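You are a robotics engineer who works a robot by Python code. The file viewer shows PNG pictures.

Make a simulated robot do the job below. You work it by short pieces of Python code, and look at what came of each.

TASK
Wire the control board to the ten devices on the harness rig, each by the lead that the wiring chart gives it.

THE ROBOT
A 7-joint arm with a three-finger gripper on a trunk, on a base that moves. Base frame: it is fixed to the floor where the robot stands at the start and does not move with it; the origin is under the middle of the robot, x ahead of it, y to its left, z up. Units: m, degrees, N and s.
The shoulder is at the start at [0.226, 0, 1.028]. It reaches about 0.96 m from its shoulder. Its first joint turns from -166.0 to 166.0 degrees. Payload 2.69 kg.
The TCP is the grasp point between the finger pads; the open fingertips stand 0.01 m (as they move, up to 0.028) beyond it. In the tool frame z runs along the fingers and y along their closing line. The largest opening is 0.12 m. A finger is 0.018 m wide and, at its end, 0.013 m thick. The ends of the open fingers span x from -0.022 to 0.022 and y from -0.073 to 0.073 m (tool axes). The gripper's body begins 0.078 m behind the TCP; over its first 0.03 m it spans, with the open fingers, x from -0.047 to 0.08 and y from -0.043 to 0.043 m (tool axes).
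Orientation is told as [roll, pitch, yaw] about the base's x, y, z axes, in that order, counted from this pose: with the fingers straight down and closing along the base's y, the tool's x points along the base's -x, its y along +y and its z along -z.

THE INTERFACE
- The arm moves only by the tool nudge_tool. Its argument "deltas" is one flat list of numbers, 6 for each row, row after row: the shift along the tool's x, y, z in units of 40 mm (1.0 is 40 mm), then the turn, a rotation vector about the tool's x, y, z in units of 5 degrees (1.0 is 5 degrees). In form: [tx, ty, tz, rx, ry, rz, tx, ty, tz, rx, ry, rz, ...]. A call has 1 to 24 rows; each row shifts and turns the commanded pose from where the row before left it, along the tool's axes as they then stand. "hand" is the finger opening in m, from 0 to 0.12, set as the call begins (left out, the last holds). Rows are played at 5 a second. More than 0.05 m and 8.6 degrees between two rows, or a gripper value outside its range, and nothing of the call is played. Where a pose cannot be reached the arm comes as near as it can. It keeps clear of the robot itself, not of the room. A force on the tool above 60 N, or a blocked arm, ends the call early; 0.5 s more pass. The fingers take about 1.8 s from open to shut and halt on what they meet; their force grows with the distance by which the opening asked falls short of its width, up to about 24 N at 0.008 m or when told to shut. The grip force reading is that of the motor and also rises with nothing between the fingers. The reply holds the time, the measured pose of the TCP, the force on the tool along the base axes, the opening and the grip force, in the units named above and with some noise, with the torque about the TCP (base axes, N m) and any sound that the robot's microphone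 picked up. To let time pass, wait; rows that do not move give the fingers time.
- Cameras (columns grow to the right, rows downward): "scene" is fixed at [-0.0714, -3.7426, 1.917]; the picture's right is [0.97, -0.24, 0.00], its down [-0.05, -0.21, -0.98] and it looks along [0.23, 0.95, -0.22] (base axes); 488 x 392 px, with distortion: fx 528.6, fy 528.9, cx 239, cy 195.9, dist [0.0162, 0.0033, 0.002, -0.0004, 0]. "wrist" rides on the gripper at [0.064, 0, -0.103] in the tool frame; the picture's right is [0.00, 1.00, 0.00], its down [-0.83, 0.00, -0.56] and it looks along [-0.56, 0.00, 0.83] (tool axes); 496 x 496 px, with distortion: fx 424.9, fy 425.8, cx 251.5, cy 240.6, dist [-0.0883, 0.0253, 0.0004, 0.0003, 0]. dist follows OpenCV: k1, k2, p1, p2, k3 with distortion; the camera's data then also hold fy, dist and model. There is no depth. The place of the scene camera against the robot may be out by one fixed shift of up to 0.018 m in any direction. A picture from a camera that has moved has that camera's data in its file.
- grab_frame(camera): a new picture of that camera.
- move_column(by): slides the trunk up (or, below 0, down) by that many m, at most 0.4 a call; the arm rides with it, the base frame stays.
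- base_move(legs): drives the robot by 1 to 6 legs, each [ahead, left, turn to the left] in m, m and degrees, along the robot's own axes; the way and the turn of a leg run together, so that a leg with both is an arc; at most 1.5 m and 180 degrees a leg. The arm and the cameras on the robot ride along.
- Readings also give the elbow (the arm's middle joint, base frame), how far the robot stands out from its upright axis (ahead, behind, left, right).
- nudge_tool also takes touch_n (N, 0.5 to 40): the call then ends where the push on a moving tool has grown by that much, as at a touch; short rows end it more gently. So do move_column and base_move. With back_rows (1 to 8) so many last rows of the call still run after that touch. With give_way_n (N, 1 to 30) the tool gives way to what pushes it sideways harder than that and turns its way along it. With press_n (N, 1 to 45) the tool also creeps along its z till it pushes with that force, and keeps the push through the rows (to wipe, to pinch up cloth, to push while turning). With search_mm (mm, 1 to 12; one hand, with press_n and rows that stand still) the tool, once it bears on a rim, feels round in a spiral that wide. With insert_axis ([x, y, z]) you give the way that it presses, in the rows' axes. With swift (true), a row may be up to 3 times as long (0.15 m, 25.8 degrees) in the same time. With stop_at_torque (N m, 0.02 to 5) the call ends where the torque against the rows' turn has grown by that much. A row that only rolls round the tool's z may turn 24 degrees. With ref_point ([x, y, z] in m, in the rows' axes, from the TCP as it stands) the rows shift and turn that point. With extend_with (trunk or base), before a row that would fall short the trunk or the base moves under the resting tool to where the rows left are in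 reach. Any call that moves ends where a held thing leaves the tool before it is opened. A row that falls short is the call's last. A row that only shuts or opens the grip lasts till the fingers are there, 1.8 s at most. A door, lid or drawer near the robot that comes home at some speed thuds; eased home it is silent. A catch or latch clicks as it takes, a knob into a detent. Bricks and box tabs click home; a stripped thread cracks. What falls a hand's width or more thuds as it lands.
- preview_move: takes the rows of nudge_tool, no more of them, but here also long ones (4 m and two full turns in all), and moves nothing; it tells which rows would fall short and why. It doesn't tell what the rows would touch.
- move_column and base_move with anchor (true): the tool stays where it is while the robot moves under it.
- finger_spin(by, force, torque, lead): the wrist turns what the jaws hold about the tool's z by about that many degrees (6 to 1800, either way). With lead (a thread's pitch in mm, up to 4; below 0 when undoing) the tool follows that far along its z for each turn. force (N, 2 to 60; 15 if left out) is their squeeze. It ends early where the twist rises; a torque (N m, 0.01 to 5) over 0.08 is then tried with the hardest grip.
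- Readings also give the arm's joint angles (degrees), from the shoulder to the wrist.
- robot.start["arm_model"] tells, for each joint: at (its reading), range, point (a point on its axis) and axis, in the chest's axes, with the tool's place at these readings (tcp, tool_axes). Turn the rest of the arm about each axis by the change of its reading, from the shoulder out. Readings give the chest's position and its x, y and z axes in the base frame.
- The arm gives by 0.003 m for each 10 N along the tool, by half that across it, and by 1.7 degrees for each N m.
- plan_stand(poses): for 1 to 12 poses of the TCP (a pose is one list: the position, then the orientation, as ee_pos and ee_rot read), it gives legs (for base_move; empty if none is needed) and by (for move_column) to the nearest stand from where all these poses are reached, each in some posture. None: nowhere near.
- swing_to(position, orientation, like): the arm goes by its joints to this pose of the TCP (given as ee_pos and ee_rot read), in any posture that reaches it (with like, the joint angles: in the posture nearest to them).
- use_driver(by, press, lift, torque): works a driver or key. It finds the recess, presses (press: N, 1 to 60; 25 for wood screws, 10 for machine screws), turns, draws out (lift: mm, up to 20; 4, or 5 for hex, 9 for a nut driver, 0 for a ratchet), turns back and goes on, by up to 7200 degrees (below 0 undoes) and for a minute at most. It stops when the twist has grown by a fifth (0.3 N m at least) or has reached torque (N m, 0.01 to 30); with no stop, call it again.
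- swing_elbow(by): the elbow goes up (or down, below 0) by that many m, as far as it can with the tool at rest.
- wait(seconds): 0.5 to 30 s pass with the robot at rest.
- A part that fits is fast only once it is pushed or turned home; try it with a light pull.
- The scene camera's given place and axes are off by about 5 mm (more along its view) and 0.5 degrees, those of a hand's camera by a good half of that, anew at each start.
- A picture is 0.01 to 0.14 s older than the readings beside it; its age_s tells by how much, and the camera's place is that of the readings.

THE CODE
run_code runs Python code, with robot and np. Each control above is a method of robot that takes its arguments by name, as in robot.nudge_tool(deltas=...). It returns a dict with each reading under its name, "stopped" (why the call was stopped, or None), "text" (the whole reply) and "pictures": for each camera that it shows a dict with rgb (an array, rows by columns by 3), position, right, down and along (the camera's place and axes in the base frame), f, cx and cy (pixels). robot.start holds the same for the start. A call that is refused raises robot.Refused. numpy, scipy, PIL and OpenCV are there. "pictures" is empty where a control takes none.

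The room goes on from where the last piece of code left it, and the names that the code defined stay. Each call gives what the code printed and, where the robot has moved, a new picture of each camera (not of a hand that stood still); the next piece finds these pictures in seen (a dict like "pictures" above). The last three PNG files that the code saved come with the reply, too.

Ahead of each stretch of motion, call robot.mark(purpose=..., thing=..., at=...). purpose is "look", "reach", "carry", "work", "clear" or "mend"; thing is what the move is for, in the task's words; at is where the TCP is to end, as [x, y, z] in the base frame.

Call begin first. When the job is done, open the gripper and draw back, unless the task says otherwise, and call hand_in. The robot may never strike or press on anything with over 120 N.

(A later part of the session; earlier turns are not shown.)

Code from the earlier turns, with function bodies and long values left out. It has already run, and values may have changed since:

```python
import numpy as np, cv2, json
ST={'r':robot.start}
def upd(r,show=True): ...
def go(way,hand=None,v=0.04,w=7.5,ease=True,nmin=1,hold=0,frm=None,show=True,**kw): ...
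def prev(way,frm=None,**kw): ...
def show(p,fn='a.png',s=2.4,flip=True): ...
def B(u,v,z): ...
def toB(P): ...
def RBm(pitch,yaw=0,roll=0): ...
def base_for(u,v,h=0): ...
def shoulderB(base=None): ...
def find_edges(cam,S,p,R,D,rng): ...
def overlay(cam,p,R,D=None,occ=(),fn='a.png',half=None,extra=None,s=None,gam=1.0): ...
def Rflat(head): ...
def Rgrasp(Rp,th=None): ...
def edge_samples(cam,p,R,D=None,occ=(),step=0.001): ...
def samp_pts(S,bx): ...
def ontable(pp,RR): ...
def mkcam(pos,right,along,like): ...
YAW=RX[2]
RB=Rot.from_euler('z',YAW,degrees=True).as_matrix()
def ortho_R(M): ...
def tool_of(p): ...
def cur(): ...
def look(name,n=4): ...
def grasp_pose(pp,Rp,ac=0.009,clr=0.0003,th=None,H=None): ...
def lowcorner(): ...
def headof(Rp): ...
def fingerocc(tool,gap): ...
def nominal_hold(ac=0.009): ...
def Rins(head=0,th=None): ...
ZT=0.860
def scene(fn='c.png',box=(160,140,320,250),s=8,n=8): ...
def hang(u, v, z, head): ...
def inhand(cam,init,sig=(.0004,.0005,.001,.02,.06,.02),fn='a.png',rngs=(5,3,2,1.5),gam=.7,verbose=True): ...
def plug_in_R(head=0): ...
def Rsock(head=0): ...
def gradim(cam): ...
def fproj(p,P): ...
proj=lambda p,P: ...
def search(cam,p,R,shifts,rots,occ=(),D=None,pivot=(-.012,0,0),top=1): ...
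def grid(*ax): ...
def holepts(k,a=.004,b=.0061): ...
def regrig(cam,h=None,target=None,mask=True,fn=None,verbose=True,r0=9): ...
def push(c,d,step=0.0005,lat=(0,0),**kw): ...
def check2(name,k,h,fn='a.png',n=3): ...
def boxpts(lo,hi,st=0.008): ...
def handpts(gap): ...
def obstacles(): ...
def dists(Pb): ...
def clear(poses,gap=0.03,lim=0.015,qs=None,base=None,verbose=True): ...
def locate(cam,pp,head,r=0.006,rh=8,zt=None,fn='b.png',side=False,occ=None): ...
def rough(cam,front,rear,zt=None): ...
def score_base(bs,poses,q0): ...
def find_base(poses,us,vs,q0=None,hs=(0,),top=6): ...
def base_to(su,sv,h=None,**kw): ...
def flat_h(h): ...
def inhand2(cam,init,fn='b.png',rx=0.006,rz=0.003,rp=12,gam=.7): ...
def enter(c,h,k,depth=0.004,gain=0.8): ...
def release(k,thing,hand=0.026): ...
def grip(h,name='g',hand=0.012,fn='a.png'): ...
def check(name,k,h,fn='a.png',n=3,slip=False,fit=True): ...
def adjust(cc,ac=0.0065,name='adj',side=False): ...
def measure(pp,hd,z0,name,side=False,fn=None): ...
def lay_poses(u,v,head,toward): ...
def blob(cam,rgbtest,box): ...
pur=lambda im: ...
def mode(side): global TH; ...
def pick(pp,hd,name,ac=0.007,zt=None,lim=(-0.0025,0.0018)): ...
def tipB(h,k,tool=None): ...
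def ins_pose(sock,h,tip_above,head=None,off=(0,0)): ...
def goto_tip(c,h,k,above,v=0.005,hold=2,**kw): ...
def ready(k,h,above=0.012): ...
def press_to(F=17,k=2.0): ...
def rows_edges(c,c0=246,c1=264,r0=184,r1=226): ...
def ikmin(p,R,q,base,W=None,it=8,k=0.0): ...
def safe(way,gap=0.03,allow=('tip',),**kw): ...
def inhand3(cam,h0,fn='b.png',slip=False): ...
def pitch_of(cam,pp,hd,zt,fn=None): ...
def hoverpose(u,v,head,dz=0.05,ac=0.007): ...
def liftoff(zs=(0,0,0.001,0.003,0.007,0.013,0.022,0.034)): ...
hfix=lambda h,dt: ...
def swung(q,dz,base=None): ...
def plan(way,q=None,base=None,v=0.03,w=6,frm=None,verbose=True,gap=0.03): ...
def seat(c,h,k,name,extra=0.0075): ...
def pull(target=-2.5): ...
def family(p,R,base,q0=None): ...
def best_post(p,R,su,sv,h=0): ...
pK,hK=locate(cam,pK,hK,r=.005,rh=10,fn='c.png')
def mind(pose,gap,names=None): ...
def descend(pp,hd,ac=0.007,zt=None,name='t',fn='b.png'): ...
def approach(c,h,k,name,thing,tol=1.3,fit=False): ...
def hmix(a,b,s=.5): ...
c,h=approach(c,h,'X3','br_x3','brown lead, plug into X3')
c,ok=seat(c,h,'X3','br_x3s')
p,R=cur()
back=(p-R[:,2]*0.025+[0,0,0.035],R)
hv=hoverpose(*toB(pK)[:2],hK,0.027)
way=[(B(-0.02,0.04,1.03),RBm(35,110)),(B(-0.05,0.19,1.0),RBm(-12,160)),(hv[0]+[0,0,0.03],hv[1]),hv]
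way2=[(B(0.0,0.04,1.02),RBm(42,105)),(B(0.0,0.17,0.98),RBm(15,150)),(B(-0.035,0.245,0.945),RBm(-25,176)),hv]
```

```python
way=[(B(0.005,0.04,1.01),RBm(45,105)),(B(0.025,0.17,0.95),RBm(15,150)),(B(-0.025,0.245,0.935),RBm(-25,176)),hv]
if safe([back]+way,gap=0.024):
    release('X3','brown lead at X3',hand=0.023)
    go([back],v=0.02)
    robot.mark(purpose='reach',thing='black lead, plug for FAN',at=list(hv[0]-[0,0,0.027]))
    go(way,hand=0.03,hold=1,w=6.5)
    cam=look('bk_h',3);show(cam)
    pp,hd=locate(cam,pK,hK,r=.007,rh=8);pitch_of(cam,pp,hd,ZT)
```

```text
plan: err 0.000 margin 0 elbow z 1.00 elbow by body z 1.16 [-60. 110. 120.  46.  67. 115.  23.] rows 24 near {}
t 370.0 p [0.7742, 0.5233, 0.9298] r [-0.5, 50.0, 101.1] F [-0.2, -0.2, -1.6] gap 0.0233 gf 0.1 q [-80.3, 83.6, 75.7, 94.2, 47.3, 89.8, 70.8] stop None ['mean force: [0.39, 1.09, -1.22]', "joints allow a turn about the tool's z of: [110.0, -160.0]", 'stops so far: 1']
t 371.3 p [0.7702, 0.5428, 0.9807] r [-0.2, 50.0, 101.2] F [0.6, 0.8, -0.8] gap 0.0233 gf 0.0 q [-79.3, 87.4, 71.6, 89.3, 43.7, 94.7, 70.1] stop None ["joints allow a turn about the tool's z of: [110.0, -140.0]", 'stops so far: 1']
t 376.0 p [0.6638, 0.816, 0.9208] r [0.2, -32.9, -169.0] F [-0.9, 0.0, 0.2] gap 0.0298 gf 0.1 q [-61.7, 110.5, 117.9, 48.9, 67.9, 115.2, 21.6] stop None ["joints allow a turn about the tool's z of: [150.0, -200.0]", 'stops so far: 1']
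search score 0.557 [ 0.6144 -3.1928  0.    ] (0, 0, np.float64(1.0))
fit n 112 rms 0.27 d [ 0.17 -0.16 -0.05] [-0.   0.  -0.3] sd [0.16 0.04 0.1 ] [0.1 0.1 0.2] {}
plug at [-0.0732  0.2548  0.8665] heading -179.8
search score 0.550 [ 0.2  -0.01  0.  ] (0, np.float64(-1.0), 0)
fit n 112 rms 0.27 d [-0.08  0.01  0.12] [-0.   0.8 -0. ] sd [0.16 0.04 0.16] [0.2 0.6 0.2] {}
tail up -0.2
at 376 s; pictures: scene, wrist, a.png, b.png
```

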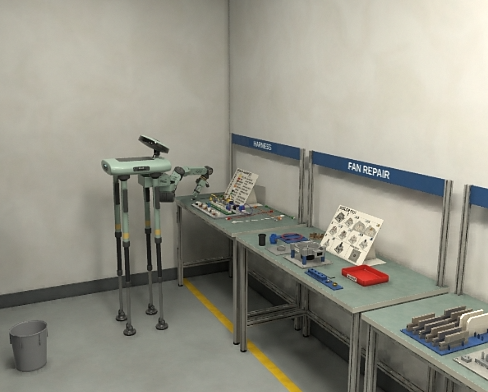

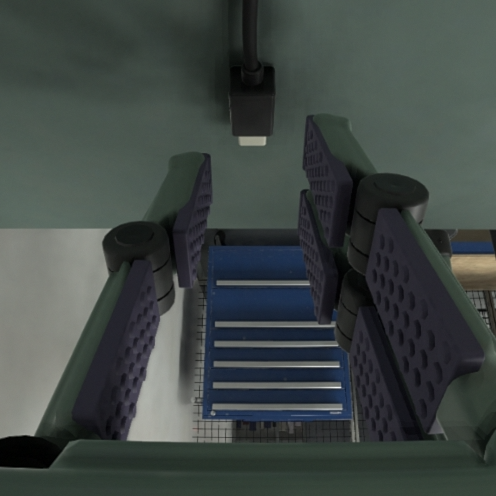

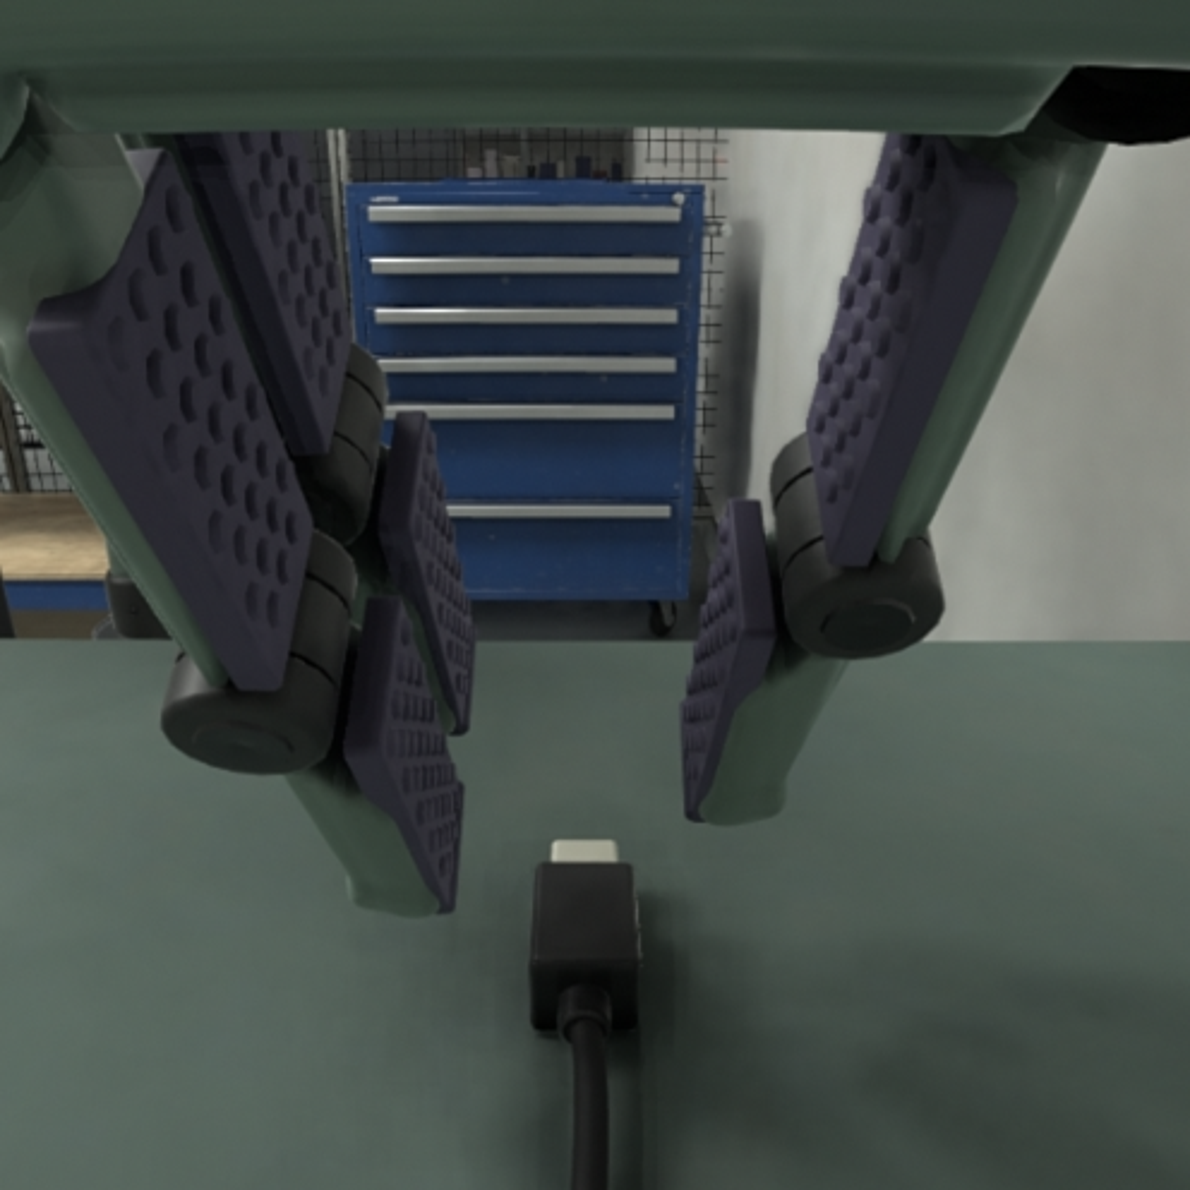

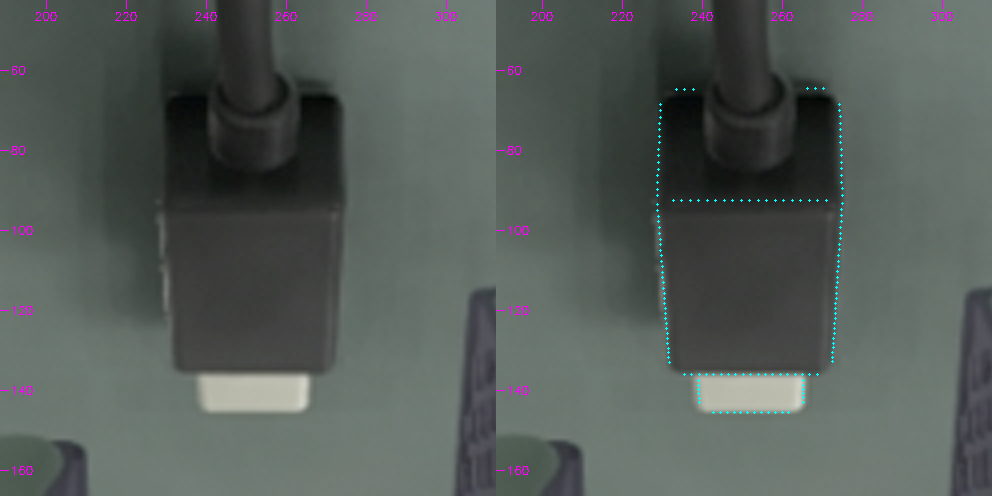

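```python
TH=34
HOLD=pick(pp,hd,'bk1',ac=0.007,lim=(-0.0014,0.0007))
if HOLD is not None:
    robot.mark(purpose='carry',thing='black lead, plug for FAN',at=list(ins_pose('FAN',HOLD,0.012)[0]))
    liftoff();cam=look('bk1_lift',2);h2=inhand3(cam,HOLD,fn='c.png')
```

```text
t 378.6 p [0.6644, 0.818, 0.8958] r [0.2, -34.1, -168.6] F [0.6, -0.1, 0.0] gap 0.0298 gf 0.4 q [-60.7, 107.9, 118.9, 47.6, 68.8, 114.5, 21.3] stop stopped in row 10: the force on the tool changed by as much as was asked; the commanded pose now lies on the row's line, as far along as the tool got ["joints allow a turn about the tool's z of: [150.0, -200.0]", 'stops so far: 1', "stopped in row 10: the force on the tool changed by as much as was asked; the commanded pose now lies on the row's line, as far along as the tool got"]
corner [-0.0458  0.2385  0.8594]
search score 0.540 [1.7 1.4 0. ] (0, 0, np.float64(-1.0))
fit n 108 rms 0.26 d [-0.48  0.04 -0.07] [-0.  0.  1.] sd [0.22 0.04 0.1 ] [0.1 0.1 0.2] {}
plug at [-0.0744  0.2534  0.8655] heading -179.9
finger corner a,lat,h [ 6.2 -0.1  7.6]
t 379.7 p [0.6641, 0.8183, 0.8958] r [0.1, -34.2, -168.4] F [0.2, -0.1, 0.2] gap 0.0162 gf 9.2 q [-60.6, 107.9, 119.0, 47.4, 69.0, 114.6, 21.3] stop None ['mean force: [-0.03, -0.1, -0.08]', "joints allow a turn about the tool's z of: [150.0, -200.0]", 'stops so far: 1']
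search score 0.489 [0.   0.   0.45] (0, np.float64(3.0), 0)
in hand [-5.16  0.09 38.88] tip [-13.14   0.1   44.57] turn [ 0.1  1.5 -0.2] finger corner a,h [6.2 7.2] W 15.08
t 381.7 p [0.6651, 0.8171, 0.9307] r [0.0, -34.2, -168.4] F [-0.8, -0.6, 0.3] gap 0.0162 gf 8.9 q [-58.4, 111.9, 124.2, 44.8, 63.9, 115.7, 24.4] stop None ["joints allow a turn about the tool's z of: [140.0, -200.0]", 'stops so far: 1']
search score 0.538 [0.   0.   0.15] (0, np.float64(0.5), 0)
in hand [-5.16 -0.04 38.91] tip [-13.16  -0.04  44.57] turn [-0.1  1.3  0.1] finger corner a,h [6.1 7.3] W 15.70
at 382 s; pictures: scene, wrist, b.png, a.png, c.png
```

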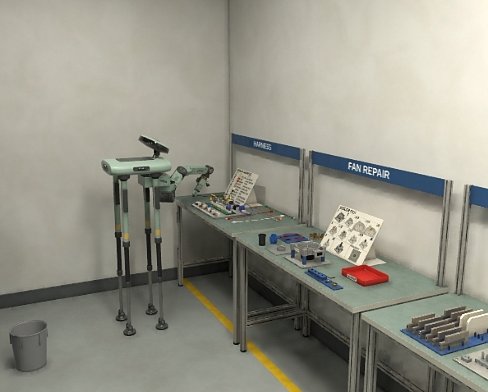

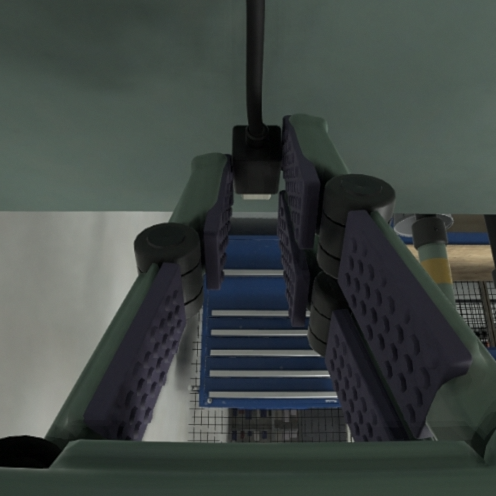

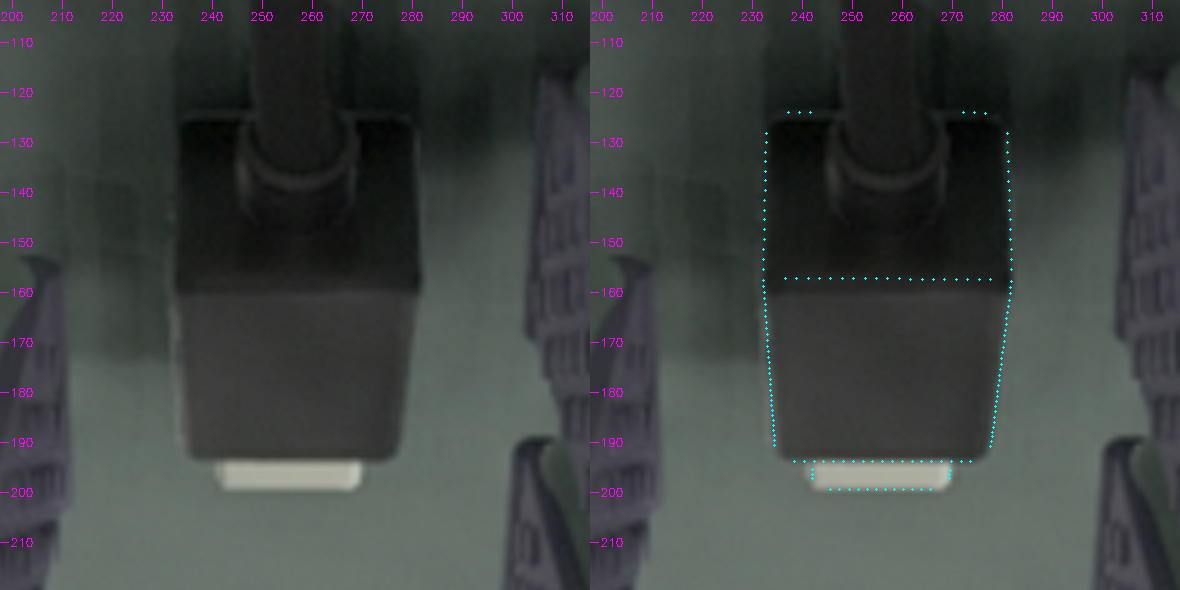

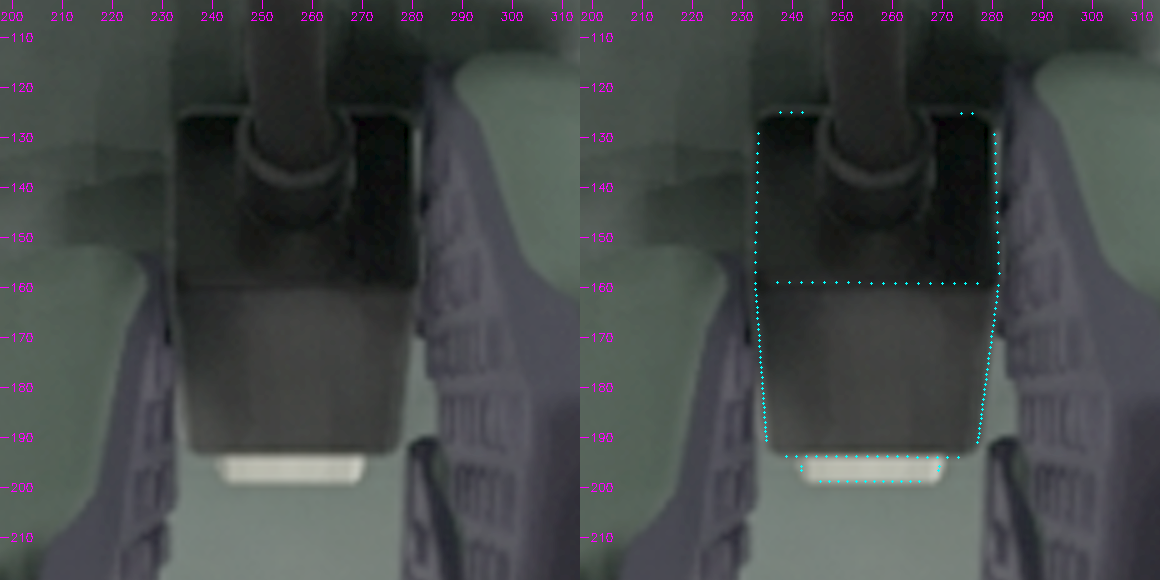

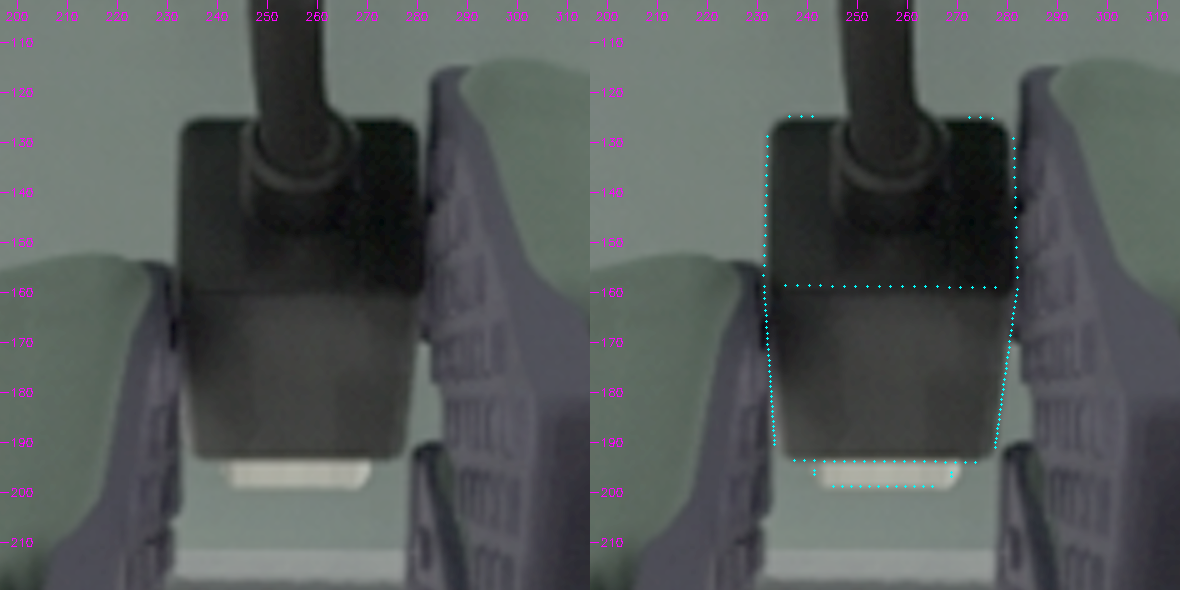

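```python
HOLD=h2;p,R=cur()
wayA=[(B(-0.02,0.255,0.96),RBm(-12,182)),(B(0.10,0.26,1.04),RBm(45,185)),(B(0.15,0.265,1.245),Rins(12)),(B(0.10,0.10,1.375),Rins(0))]
plan(wayA,verbose=2,gap=.016);print(prev(wayA));qA=ST['qplan']
su,sv=-0.44,-0.62;b=base_for(su,sv,ST['r']['robot x, y, heading'][2]-YAW);sh=shoulderB()
pA=(wayA[-1][0]+RB@[su-sh[0],sv-sh[1],0],wayA[-1][1])
L=lay_poses(0.195,-0.515,-60,(0.13,-0.22));rd=ready('FAN',HOLD)
wayB=[(B(0.145,-0.42,1.33),Rins(-45)),(L[0][0]+[0,0,.015],L[0][1])]+L+[(B(0.10,-0.25,1.08),Rins(-25))]+rd
plan(wayB,q=qA,base=b,frm=pA,verbose=2,gap=.016);print(toB(pA[0]))
```

```text
[-0.04  0.25  0.93] [-59. 112. 124.  44.  64. 114.  24.] 0.000 [-0.24  0.09  1.14]
[-0.04  0.25  0.94] [-62. 114. 121.  47.  62. 110.  22.] 0.000 [-0.26  0.1   1.16]
[-0.03  0.25  0.95] [-65. 116. 118.  51.  60. 106.  20.] 0.000 [-0.28  0.1   1.17]
[-0.02  0.25  0.96] [-68. 117. 115.  54.  58. 101.  19.] 0.000 [-0.29  0.11  1.18]
[-0.01  0.26  0.97] [-71. 119. 113.  57.  57.  96.  17.] 0.000 [-0.31  0.11  1.19]
[0.   0.26 0.97] [-73. 119. 111.  60.  56.  91.  16.] 0.000 [-0.32  0.11  1.19]
[0.01 0.26 0.98] [-76. 120. 108.  62.  55.  86.  15.] 0.000 [-0.34  0.12  1.2 ]
[0.03 0.26 0.99] [-78. 120. 106.  65.  54.  81.  14.] 0.000 [-0.35  0.12  1.2 ]
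[0.04 0.26 1.  ] [-81. 120. 104.  67.  54.  76.  14.] 0.000 [-0.36  0.12  1.2 ]
[0.05 0.26 1.01] [-83. 120. 102.  70.  54.  70.  13.] 0.000 [-0.37  0.12  1.2 ]
[0.06 0.26 1.02] [-85. 120. 100.  72.  54.  64.  12.] 0.000 [-0.38  0.13  1.2 ]
[0.07 0.26 1.02] [-87. 119.  98.  74.  54.  58.  11.] 0.000 [-0.39  0.13  1.2 ]
[0.09 0.26 1.03] [-89. 118.  96.  77.  55.  52.  11.] 0.000 [-0.4   0.14  1.19]
[0.1  0.26 1.04] [-90. 117.  95.  78.  56.  47.  10.] 0.000 [-0.41  0.14  1.19]
[0.11 0.26 1.07] [-89. 118.  94.  77.  55.  47.   9.] 0.000 [-0.41  0.13  1.2 ]
[0.11 0.26 1.1 ] [-88. 120.  93.  74.  55.  47.   8.] 0.000 [-0.4   0.13  1.2 ]
[0.12 0.26 1.13] [-87. 121.  92.  71.  54.  48.   8.] 0.000 [-0.39  0.12  1.21]
[0.13 0.26 1.15] [-85. 122.  92.  68.  54.  49.   7.] 0.000 [-0.39  0.12  1.22]
[0.14 0.26 1.18] [-83. 124.  91.  64.  53.  51.   7.] 0.000 [-0.38  0.11  1.23]
[0.14 0.26 1.21] [-81. 124.  90.  60.  55.  53.   6.] 0.000 [-0.36  0.1   1.23]
[0.15 0.26 1.24] [-79. 124.  87.  55.  57.  55.   5.] 0.000 [-0.35  0.1   1.23]
[0.14 0.25 1.26] [-79. 124.  82.  56.  60.  58.   4.] 0.000 [-0.35  0.1   1.23]
[0.14 0.22 1.28] [-80. 124.  77.  58.  63.  61.   2.] 0.000 [-0.36  0.1   1.23]
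[0.13 0.2  1.3 ] [-80. 124.  73.  59.  65.  64.   1.] 0.000 [-0.36  0.1   1.24]
[0.12 0.18 1.31] [-80. 124.  69.  60.  67.  67.  -0.] 0.000 [-0.36  0.1   1.24]
[0.12 0.15 1.33] [-79. 124.  64.  61.  69.  70.  -1.] 0.000 [-0.36  0.1   1.24]
[0.11 0.13 1.35] [-78. 124.  60.  61.  71.  74.  -2.] 0.000 [-0.36  0.09  1.24]
[0.1  0.11 1.37] [-76. 124.  56.  60.  73.  77.  -3.] 0.000 [-0.35  0.09  1.24]
[0.1  0.1  1.37] [-75. 124.  54.  60.  74.  79.  -3.] 0.000 [-0.35  0.09  1.25]
plan: err 0.000 margin 0 elbow z 1.14 elbow by body z 1.25 [-75. 124.  54.  60.  74.  79.  -3.] rows 29 near {('body', 'elbow'): (0, np.float64(1.25))}
every row is in reach
[ 0.11 -0.34  1.37] [-75. 123.  53.  60.  74.  79.  -1.] 0.000 [-0.33 -0.35  1.24]
[ 0.12 -0.35  1.37] [-73. 121.  52.  58.  71.  80.   4.] 0.000 [-0.32 -0.35  1.23]
[ 0.12 -0.36  1.36] [-71. 120.  51.  56.  69.  82.   9.] 0.000 [-0.31 -0.35  1.23]
[ 0.13 -0.37  1.35] [-68. 119.  50.  54.  67.  84.  15.] 0.000 [-0.3  -0.35  1.22]
[ 0.13 -0.39  1.35] [-66. 118.  50.  51.  65.  86.  20.] 0.000 [-0.29 -0.35  1.21]
[ 0.13 -0.4   1.34] [-63. 117.  49.  47.  64.  89.  26.] 0.000 [-0.27 -0.36  1.21]
[ 0.14 -0.41  1.34] [-59. 117.  49.  42.  62.  92.  31.] 0.000 [-0.25 -0.37  1.21]
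[ 0.14 -0.42  1.33] [-55. 117.  49.  37.  61.  96.  37.] 0.000 [-0.24 -0.38  1.21]
[ 0.15 -0.43  1.31] [-54. 114.  49.  37.  60.  97.  41.] 0.000 [-0.23 -0.38  1.2 ]
[ 0.15 -0.44  1.28] [-54. 111.  48.  39.  59.  99.  45.] 0.000 [-0.22 -0.37  1.18]
[ 0.15 -0.44  1.25] [-54. 107.  48.  42.  58.  99.  47.] 0.000 [-0.22 -0.37  1.16]
[ 0.15 -0.44  1.22] [-56. 103.  48.  48.  58.  98.  48.] 0.000 [-0.22 -0.35  1.13]
[ 0.15 -0.42  1.19] [-58. 100.  49.  49.  59.  98.  49.] 0.000 [-0.23 -0.34  1.12]
[ 0.14 -0.39  1.18] [-59. 100.  49.  47.  59.  99.  52.] 0.000 [-0.23 -0.33  1.11]
[ 0.14 -0.37  1.17] [-60.  99.  49.  45.  59. 101.  56.] 0.000 [-0.24 -0.33  1.11]
[ 0.13 -0.34  1.15] [-64.  97.  49.  48.  60.  99.  54.] 0.000 [-0.25 -0.32  1.09]
[ 0.12 -0.33  1.14] [-68.  94.  50.  55.  62.  94.  50.] 0.000 [-0.28 -0.3   1.07]
[ 0.12 -0.31  1.12] [-72.  91.  50.  62.  64.  89.  45.] 0.000 [-0.3  -0.29  1.06]
[ 0.11 -0.29  1.11] [-76.  89.  51.  67.  67.  85.  41.] 0.000 [-0.32 -0.28  1.05]
[ 0.11 -0.27  1.1 ] [-80.  87.  52.  72.  70.  81.  37.] 0.000 [-0.34 -0.27  1.03]
[ 0.1  -0.26  1.08] [-83.  86.  54.  76.  73.  77.  32.] 0.000 [-0.36 -0.27  1.02]
[ 0.1  -0.24  1.06] [-86.  84.  56.  81.  77.  73.  27.] 0.000 [-0.38 -0.26  1.01]
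[ 0.09 -0.23  1.04] [-90.  82.  59.  87.  82.  68.  20.] 0.000 [-0.4  -0.26  0.99]
[ 0.09 -0.23  1.01] [-93.  80.  62.  92.  88.  64.  13.] 0.000 [-0.42 -0.26  0.98]
[ 0.08 -0.22  0.99] [-95.  79.  65.  96.  94.  61.   6.] 0.000 [-0.44 -0.26  0.97]
[ 0.08 -0.21  0.96] [-96.  77.  67.  98.  99.  59.   3.] 0.000 [-0.44 -0.27  0.96]
[ 0.08 -0.21  0.95] [-97.  75.  68.  98.  99.  58.   3.] 0.000 [-0.44 -0.27  0.95]
plan: err 0.000 margin 1 elbow z 0.95 elbow by body z 1.24 [-97.  75.  68.  98.  99.  58.   3.] rows 27 near {('dev FAN', 'tip'): (8.6, 26), ('body', 'elbow'): (0, np.float64(1.24))}
[ 0.109  -0.3369  1.375 ]
at 382 s; pictures: scene, wrist
```

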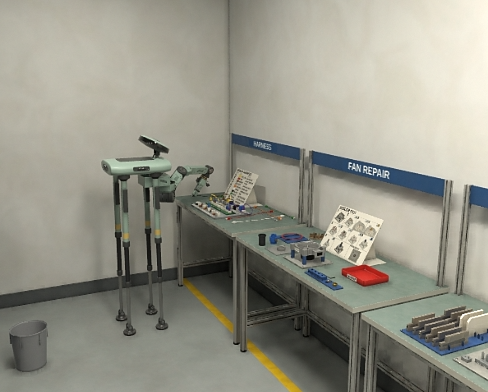

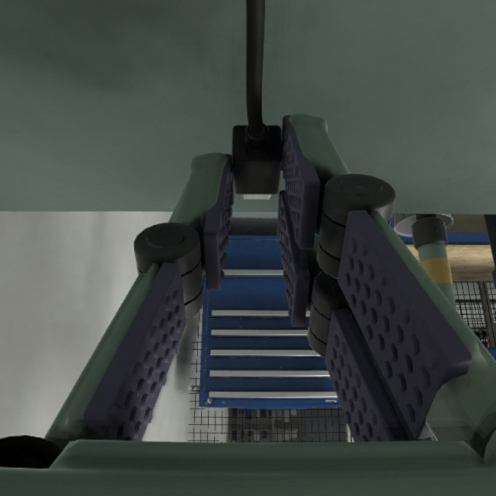

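```python
w1=[(B(-0.015,0.255,0.955),RBm(-12,182))]
plan(w1,gap=.016);q1=ST['qplan']
w2=[(B(0.10,0.26,1.04),RBm(45,185)),(B(0.15,0.265,1.245),Rins(10)),(B(0.11,0.12,1.375),Rins(-5))]
for dz in (-0.06,-0.09,-0.12):
    q=swung(q1,dz);print(dz,q.round(0));plan(w2,q=q,frm=w1[0],gap=.016)
```

```text
plan: err 0.000 margin 1 elbow z 1.14 elbow by body z 1.18 [-68. 117. 115.  55.  58.  99.  18.] rows 5 near {('body', 'elbow'): (0, np.float64(1.18))}
-0.06 [-71. 105.  89.  55.  81. 111.  13.]
plan: err 0.000 margin 1 elbow z 1.08 elbow by body z 1.24 [-71. 123.  53.  50.  73.  81.   7.] rows 25 near {('body', 'elbow'): (0, np.float64(1.24))}
-0.09 [-71. 101.  81.  55.  89. 115.  13.]
plan: err 0.000 margin 1 elbow z 1.05 elbow by body z 1.23 [-68. 120.  46.  50.  82.  85.   6.] rows 25 near {('body', 'elbow'): (0, np.float64(1.23))}
-0.12 [-71. 101.  81.  55.  89. 115.  13.]
plan: err 0.000 margin 1 elbow z 1.05 elbow by body z 1.23 [-68. 120.  46.  50.  82.  85.   6.] rows 25 near {('body', 'elbow'): (0, np.float64(1.23))}
at 382 s; pictures: none, as the robot has not moved
```

```python
print([j['range'] for j in robot.start['arm_model']['joints']] if 'joints' in robot.start['arm_model'] else robot.start['arm_model'].keys())
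for hh in (30,50):
    wayA=[(B(-0.02,0.255,0.95),RBm(-15,185)),(B(0.12,0.235,1.0),RBm(40,180+hh*.8)),(B(0.17,0.22,1.245),Rins(hh)),(B(0.12,0.04,1.365),Rins(hh*.8))]
    plan(wayA,verbose=2,gap=.016)
```

```text
dict_keys(['at', 'range', 'point', 'axis', 'slides', 'tcp', 'tool_axes'])
[-0.04  0.25  0.93] [-58. 112. 124.  43.  64. 114.  24.] 0.000 [-0.24  0.09  1.14]
[-0.04  0.25  0.94] [-61. 113. 121.  46.  61. 110.  21.] 0.000 [-0.26  0.1   1.15]
[-0.03  0.25  0.94] [-64. 115. 119.  49.  59. 106.  18.] 0.000 [-0.27  0.1   1.16]
[-0.02  0.25  0.95] [-67. 116. 116.  53.  58. 101.  16.] 0.000 [-0.29  0.11  1.17]
[-0.    0.25  0.96] [-69. 118. 114.  56.  57.  96.  12.] 0.000 [-0.3   0.11  1.18]
[0.01 0.25 0.96] [-71. 119. 112.  59.  56.  91.   9.] 0.000 [-0.31  0.11  1.19]
[0.02 0.25 0.97] [-73. 120. 111.  63.  56.  85.   5.] 0.000 [-0.32  0.11  1.2 ]
[0.04 0.25 0.97] [-75. 121. 109.  66.  56.  79.   2.] 0.000 [-0.33  0.11  1.2 ]
[0.05 0.24 0.98] [-77. 122. 108.  70.  57.  72.  -2.] 0.000 [-0.34  0.11  1.21]
[0.07 0.24 0.98] [-79. 123. 107.  74.  58.  66.  -6.] 0.000 [-0.35  0.11  1.21]
[0.08 0.24 0.99] [-80. 123. 107.  77.  60.  59. -11.] 0.000 [-0.36  0.11  1.22]
[0.1  0.24 0.99] [-81. 124. 106.  80.  63.  53. -16.] 0.000 [-0.37  0.11  1.22]
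[0.11 0.24 1.  ] [-82. 124. 106.  83.  68.  47. -23.] 0.000 [-0.37  0.11  1.22]
[0.12 0.23 1.01] [-83. 124. 104.  84.  73.  44. -28.] 0.000 [-0.37  0.11  1.22]
[0.13 0.23 1.04] [-83. 124. 101.  83.  75.  46. -30.] 0.000 [-0.37  0.11  1.22]
[0.13 0.23 1.07] [-83. 124.  97.  82.  77.  49. -31.] 0.000 [-0.37  0.11  1.22]
[0.14 0.23 1.1 ] [-82. 124.  94.  80.  79.  51. -32.] 0.000 [-0.37  0.11  1.23]
[0.15 0.23 1.13] [-81. 124.  91.  78.  81.  53. -32.] 0.000 [-0.37  0.11  1.23]
[0.15 0.23 1.16] [-80. 124.  88.  75.  83.  55. -33.] 0.000 [-0.36  0.1   1.23]
[0.16 0.22 1.19] [-78. 124.  86.  72.  85.  57. -33.] 0.000 [-0.35  0.1   1.23]
[0.16 0.22 1.22] [-76. 124.  83.  68.  87.  60. -32.] 0.000 [-0.34  0.1   1.23]
[0.17 0.22 1.24] [-74. 124.  80.  66.  89.  62. -32.] 0.000 [-0.33  0.09  1.23]
[0.16 0.19 1.26] [-74. 124.  76.  67.  91.  65. -33.] 0.000 [-0.33  0.09  1.23]
[0.16 0.17 1.28] [-74. 124.  72.  69.  93.  69. -34.] 0.000 [-0.33  0.09  1.24]
[0.15 0.15 1.29] [-74. 124.  68.  70.  95.  72. -35.] 0.000 [-0.33  0.09  1.24]
[0.14 0.12 1.31] [-73. 124.  65.  71.  96.  76. -36.] 0.000 [-0.33  0.08  1.24]
[0.14 0.1  1.33] [-71. 124.  61.  72.  98.  80. -37.] 0.000 [-0.32  0.08  1.24]
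[0.13 0.07 1.34] [-69. 124.  57.  72. 100.  84. -37.] 0.000 [-0.31  0.07  1.24]
[0.12 0.05 1.36] [-66. 124.  54.  71. 102.  88. -37.] 0.000 [-0.3   0.07  1.25]
[0.12 0.04 1.36] [-65. 124.  52.  71. 103.  90. -37.] 0.000 [-0.3   0.06  1.25]
plan: err 0.000 margin 0 elbow z 1.14 elbow by body z 1.25 [-65. 124.  52.  71. 103.  90. -37.] rows 30 near {('body', 'elbow'): (0, np.float64(1.25))}
[-0.04  0.25  0.93] [-58. 112. 124.  43.  64. 114.  24.] 0.000 [-0.24  0.09  1.14]
[-0.04  0.25  0.94] [-61. 113. 121.  46.  61. 110.  21.] 0.000 [-0.26  0.1   1.15]
[-0.03  0.25  0.94] [-64. 115. 119.  49.  59. 106.  18.] 0.000 [-0.27  0.1   1.16]
[-0.02  0.25  0.95] [-67. 116. 116.  53.  58. 101.  15.] 0.000 [-0.29  0.11  1.17]
[-0.01  0.25  0.96] [-69. 118. 115.  56.  57.  96.  11.] 0.000 [-0.3   0.11  1.18]
[0.01 0.25 0.96] [-71. 119. 113.  59.  57.  91.   6.] 0.000 [-0.31  0.11  1.19]
[0.02 0.25 0.96] [-72. 120. 112.  63.  57.  86.   1.] 0.000 [-0.32  0.11  1.2 ]
[0.03 0.25 0.97] [-74. 122. 111.  66.  57.  81.  -4.] 0.000 [-0.33  0.11  1.21]
[0.05 0.25 0.97] [-75. 123. 111.  69.  58.  75.  -9.] 0.000 [-0.33  0.11  1.21]
[0.06 0.24 0.98] [-76. 124. 110.  73.  60.  69. -15.] 0.000 [-0.34  0.1   1.22]
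[0.07 0.24 0.98] [-78. 124. 108.  76.  64.  65. -22.] 0.000 [-0.35  0.11  1.22]
[0.09 0.24 0.99] [-79. 124. 106.  79.  69.  61. -30.] 0.000 [-0.35  0.11  1.22]
[0.1  0.24 0.99] [-79. 124. 105.  82.  75.  57. -38.] 0.000 [-0.36  0.11  1.22]
[0.11 0.24 1.  ] [-79. 124. 105.  84.  81.  54. -47.] 0.000 [-0.36  0.11  1.22]
[0.12 0.23 1.01] [-79. 124. 104.  85.  87.  53. -53.] 0.000 [-0.35  0.11  1.22]
[0.13 0.23 1.04] [-79. 124. 100.  84.  89.  56. -55.] 0.000 [-0.35  0.11  1.22]
[0.13 0.23 1.07] [-78. 124.  97.  82.  91.  59. -55.] 0.000 [-0.35  0.1   1.23]
[0.14 0.23 1.1 ] [-77. 124.  94.  80.  93.  63. -56.] 0.000 [-0.34  0.1   1.23]
[0.15 0.23 1.13] [-75. 124.  92.  77.  95.  66. -56.] 0.000 [-0.33  0.1   1.23]
[0.15 0.23 1.16] [-73. 124.  89.  74.  98.  68. -55.] 0.000 [-0.32  0.09  1.23]
[0.16 0.22 1.19] [-71. 124.  87.  70. 100.  71. -55.] 0.000 [-0.31  0.08  1.23]
[0.16 0.22 1.22] [-68. 124.  85.  66. 103.  74. -53.] 0.000 [-0.3   0.08  1.23]
[0.17 0.22 1.24] [-65. 124.  82.  63. 106.  76. -52.] 0.000 [-0.29  0.07  1.23]
[0.16 0.2  1.26] [-65. 124.  78.  64. 108.  79. -52.] 0.000 [-0.29  0.07  1.23]
[0.16 0.17 1.28] [-65. 124.  74.  66. 109.  83. -52.] 0.000 [-0.29  0.07  1.24]
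[0.15 0.15 1.29] [-65. 124.  70.  67. 110.  86. -51.] 0.000 [-0.29  0.06  1.24]
[0.14 0.12 1.31] [-63. 124.  66.  68. 112.  90. -51.] 0.000 [-0.29  0.06  1.24]
[0.14 0.1  1.33] [-62. 124.  62.  69. 113.  93. -50.] 0.000 [-0.28  0.06  1.24]
[0.13 0.07 1.34] [-60. 124.  59.  69. 115.  97. -49.] 0.000 [-0.27  0.05  1.24]
[0.12 0.05 1.36] [-57. 124.  55.  68. 117. 100. -48.] 0.000 [-0.26  0.04  1.24]
[0.12 0.04 1.36] [-56. 124.  54.  68. 119. 102. -47.] 0.000 [-0.26  0.04  1.25]
plan: err 0.000 margin 0 elbow z 1.14 elbow by body z 1.24 [-56. 124.  54.  68. 119. 102. -47.] rows 31 near {('body', 'elbow'): (0, np.float64(1.24))}
at 382 s; pictures: none, as the robot has not moved
```

```python
print(robot.start['arm_model']['range'])
w1=[(B(-0.02,0.253,0.945),RBm(-12,186))]
plan(w1,gap=.016);q1=ST['qplan']
for hh in (25,45):
  w2=[(B(0.12,0.235,1.0),RBm(42,180+hh*.8)),(B(0.17,0.22,1.245),Rins(hh)),(B(0.12,0.04,1.365),Rins(hh*.8))]
  for dz in (-0.09,):
    q=swung(q1,dz);print(hh,dz,q.round(0));plan(w2,q=q,frm=w1[0],gap=.016,verbose=2)
```

```text
[[-164.0, 164.0], [-66.0, 124.0], [-147.0, 147.0], [2.0, 147.0], [-164.0, 164.0], [-115.0, 115.0], [-172.0, 172.0]]
plan: err 0.000 margin 1 elbow z 1.14 elbow by body z 1.18 [-70. 117. 115.  57.  57.  98.  14.] rows 5 near {('body', 'elbow'): (0, np.float64(1.18))}
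25 -0.09 [-72.  99.  80.  57.  89. 115.   8.]
[-0.01  0.25  0.95] [-73.  99.  79.  58.  89. 113.   7.] 0.000 [-0.31  0.14  1.09]
[0.   0.25 0.95] [-74.  99.  77.  61.  89. 109.   4.] 0.000 [-0.32  0.15  1.09]
[0.01 0.25 0.96] [-76.  98.  76.  64.  90. 105.   0.] 0.000 [-0.32  0.15  1.09]
[0.03 0.25 0.96] [-77.  98.  74.  67.  91. 101.  -3.] 0.000 [-0.33  0.15  1.09]
[0.04 0.24 0.97] [-78.  97.  72.  71.  92.  96.  -6.] 0.000 [-0.34  0.16  1.08]
[0.06 0.24 0.98] [-80.  96.  71.  74.  94.  92.  -9.] 0.000 [-0.35  0.16  1.08]
[0.07 0.24 0.98] [-81.  95.  70.  77.  96.  87. -12.] 0.000 [-0.35  0.16  1.07]
[0.09 0.24 0.99] [-82.  94.  70.  80.  99.  82. -15.] 0.000 [-0.36  0.17  1.06]
[0.1  0.24 0.99] [-82.  93.  69.  83. 102.  78. -19.] 0.000 [-0.36  0.17  1.06]
[0.12 0.24 1.  ] [-83.  92.  69.  85. 106.  73. -23.] 0.000 [-0.37  0.17  1.05]
[0.12 0.23 1.02] [-82.  93.  68.  85. 107.  72. -24.] 0.000 [-0.36  0.17  1.06]
[0.13 0.23 1.05] [-81.  95.  67.  83. 107.  73. -25.] 0.000 [-0.36  0.16  1.07]
[0.14 0.23 1.08] [-80.  97.  65.  81. 106.  73. -25.] 0.000 [-0.35  0.16  1.09]
[0.14 0.23 1.11] [-78.  99.  64.  79. 106.  73. -25.] 0.000 [-0.34  0.15  1.1 ]
[0.15 0.23 1.14] [-77. 101.  63.  77. 106.  73. -25.] 0.000 [-0.33  0.15  1.11]
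[0.15 0.22 1.17] [-75. 104.  62.  74. 106.  74. -25.] 0.000 [-0.33  0.14  1.13]
[0.16 0.22 1.19] [-73. 106.  61.  71. 106.  74. -25.] 0.000 [-0.32  0.13  1.14]
[0.17 0.22 1.22] [-71. 108.  61.  67. 106.  74. -24.] 0.000 [-0.31  0.12  1.16]
[0.17 0.21 1.25] [-70. 110.  60.  65. 106.  74. -24.] 0.000 [-0.3   0.12  1.17]
[0.16 0.19 1.26] [-70. 112.  59.  67. 105.  76. -26.] 0.000 [-0.31  0.11  1.18]
[0.16 0.17 1.28] [-70. 114.  58.  69. 104.  78. -28.] 0.000 [-0.31  0.11  1.19]
[0.15 0.14 1.3 ] [-70. 115.  57.  70. 104.  80. -29.] 0.000 [-0.31  0.1   1.2 ]
[0.14 0.12 1.31] [-70. 117.  56.  71. 102.  81. -30.] 0.000 [-0.31  0.1   1.21]
[0.14 0.1  1.33] [-69. 119.  55.  72. 101.  83. -32.] 0.000 [-0.31  0.09  1.22]
[0.13 0.07 1.34] [-68. 121.  54.  72. 100.  85. -33.] 0.000 [-0.31  0.08  1.23]
[0.12 0.05 1.36] [-67. 123.  53.  71.  99.  87. -34.] 0.000 [-0.31  0.07  1.24]
[0.12 0.04 1.36] [-67. 124.  52.  71.  99.  87. -34.] 0.000 [-0.31  0.07  1.25]
plan: err 0.000 margin 0 elbow z 1.05 elbow by body z 1.25 [-67. 124.  52.  71.  99.  87. -34.] rows 27 near {('body', 'elbow'): (0, np.float64(1.25))}
45 -0.09 [-72.  99.  80.  57.  89. 115.   8.]
[-0.01  0.25  0.95] [-73.  99.  80.  58.  89. 114.   6.] 0.000 [-0.31  0.14  1.09]
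[-0.    0.25  0.95] [-74.  99.  78.  61.  90. 110.   2.] 0.000 [-0.31  0.15  1.09]
[0.01 0.25 0.96] [-75.  99.  76.  64.  90. 106.  -3.] 0.000 [-0.32  0.15  1.09]
[0.02 0.25 0.96] [-77.  99.  75.  67.  91. 102.  -7.] 0.000 [-0.33  0.15  1.09]
[0.04 0.25 0.97] [-78.  98.  74.  71.  93.  98. -12.] 0.000 [-0.34  0.16  1.09]
[0.05 0.24 0.97] [-79.  98.  73.  74.  95.  94. -17.] 0.000 [-0.34  0.16  1.09]
[0.07 0.24 0.98] [-80.  97.  73.  77.  98.  90. -22.] 0.000 [-0.35  0.16  1.08]
[0.08 0.24 0.98] [-80.  97.  73.  80. 101.  87. -27.] 0.000 [-0.35  0.16  1.08]
[0.09 0.24 0.99] [-81.  96.  73.  83. 105.  83. -32.] 0.000 [-0.35  0.16  1.08]
[0.1  0.24 0.99] [-81.  96.  73.  85. 109.  79. -38.] 0.000 [-0.35  0.16  1.07]
[0.12 0.24 1.  ] [-81.  95.  73.  87. 113.  77. -43.] 0.000 [-0.35  0.16  1.07]
[0.12 0.23 1.02] [-80.  97.  73.  87. 115.  77. -45.] 0.000 [-0.35  0.16  1.08]
[0.13 0.23 1.05] [-78.  99.  71.  85. 115.  78. -46.] 0.000 [-0.34  0.15  1.1 ]
[0.14 0.23 1.08] [-77. 102.  70.  83. 115.  78. -47.] 0.000 [-0.33  0.15  1.11]
[0.14 0.23 1.11] [-75. 104.  70.  80. 115.  79. -47.] 0.000 [-0.32  0.14  1.13]
[0.15 0.23 1.14] [-73. 106.  69.  78. 115.  80. -47.] 0.000 [-0.32  0.13  1.14]
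[0.15 0.22 1.17] [-71. 108.  68.  74. 116.  80. -47.] 0.000 [-0.31  0.12  1.15]
[0.16 0.22 1.19] [-69. 111.  68.  71. 116.  81. -46.] 0.000 [-0.3   0.11  1.17]
[0.17 0.22 1.22] [-67. 113.  68.  67. 117.  81. -46.] 0.000 [-0.29  0.1   1.18]
[0.17 0.21 1.25] [-65. 115.  68.  64. 117.  81. -45.] 0.000 [-0.28  0.09  1.19]
[0.16 0.19 1.26] [-65. 117.  67.  66. 115.  83. -46.] 0.000 [-0.28  0.09  1.2 ]
[0.16 0.17 1.28] [-65. 118.  65.  68. 114.  85. -46.] 0.000 [-0.29  0.08  1.21]
[0.15 0.14 1.3 ] [-65. 120.  64.  69. 113.  87. -47.] 0.000 [-0.29  0.08  1.22]
[0.14 0.12 1.31] [-65. 122.  62.  70. 111.  89. -47.] 0.000 [-0.29  0.07  1.23]
[0.14 0.1  1.33] [-64. 123.  61.  70. 110.  91. -47.] 0.000 [-0.29  0.06  1.24]
[0.13 0.07 1.34] [-62. 124.  58.  70. 111.  94. -47.] 0.000 [-0.29  0.06  1.24]
[0.12 0.05 1.36] [-59. 124.  55.  70. 113.  97. -46.] 0.000 [-0.28  0.05  1.25]
[0.12 0.04 1.36] [-58. 124.  53.  69. 114.  99. -46.] 0.000 [-0.27  0.04  1.25]
plan: err 0.000 margin 0 elbow z 1.07 elbow by body z 1.24 [-58. 124.  53.  69. 114.  99. -46.] rows 28 near {('body', 'elbow'): (0, np.float64(1.24))}
at 382 s; pictures: none, as the robot has not moved
```

```python
go(w1,v=0.02,w=6)
r=upd(robot.swing_elbow(by=-0.085))
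w2=[(B(0.12,0.235,1.0),RBm(42,208)),(B(0.16,0.22,1.245),Rins(35)),(B(0.12,0.04,1.365),Rins(30))]
t=prev(w2);print(t)
if t.startswith('every'):
    r=go(w2,v=0.028,w=6);print(toB(np.array(r['elbow'])))
    cam=look('bk_hang',1);h2=inhand3(cam,HOLD,fn=None);show(cam,flip=False);scene(box=(160,110,290,235),s=10,n=1)
```

```text
t 383.1 p [0.6903, 0.8231, 0.9441] r [-0.1, -12.0, -162.4] F [0.0, 0.0, 0.4] gap 0.0162 gf 8.9 q [-70.8, 117.5, 113.9, 58.9, 57.1, 97.7, 12.6] stop None ["joints allow a turn about the tool's z of: [160.0, -190.0]", 'stops so far: 1']
t 384.5 p [0.6912, 0.8233, 0.9436] r [0.0, -12.1, -162.4] F [-0.5, 0.4, -1.1] gap 0.0162 gf 9.5 q [-73.2, 100.5, 82.1, 58.7, 86.5, 114.2, 7.1] stop None ['stops so far: 1']
every row is in reach
t 387.7 p [0.848, 0.8307, 1.0954] r [-0.1, 47.4, -137.8] F [0.2, -0.4, -0.6] gap 0.0162 gf 9.6 q [-81.1, 106.9, 73.6, 83.2, 103.4, 69.7, -39.0] stop None ["joints allow a turn about the tool's z of: [210.0, -160.0]", 'stops so far: 1']
t 391.3 p [0.8713, 0.6427, 1.3639] r [-0.1, 56.1, -138.6] F [-0.2, -0.4, -1.2] gap 0.0162 gf 9.3 q [-59.3, 121.5, 48.8, 71.1, 113.6, 98.1, -40.8] stop None ["joints allow a turn about the tool's z of: [210.0, -140.0]", 'stops so far: 1']
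[-0.2705  0.0597  1.2296]
search score 0.595 [0.   0.   0.15] (0, np.float64(1.0), 0)
in hand [-5.19  0.   38.85] tip [-13.15   0.    44.56] turn [ 0.   1.7 -0. ] finger corner a,h [6.1 7.1] W 15.23
at 393 s; pictures: scene, wrist, a.png, c.png
```

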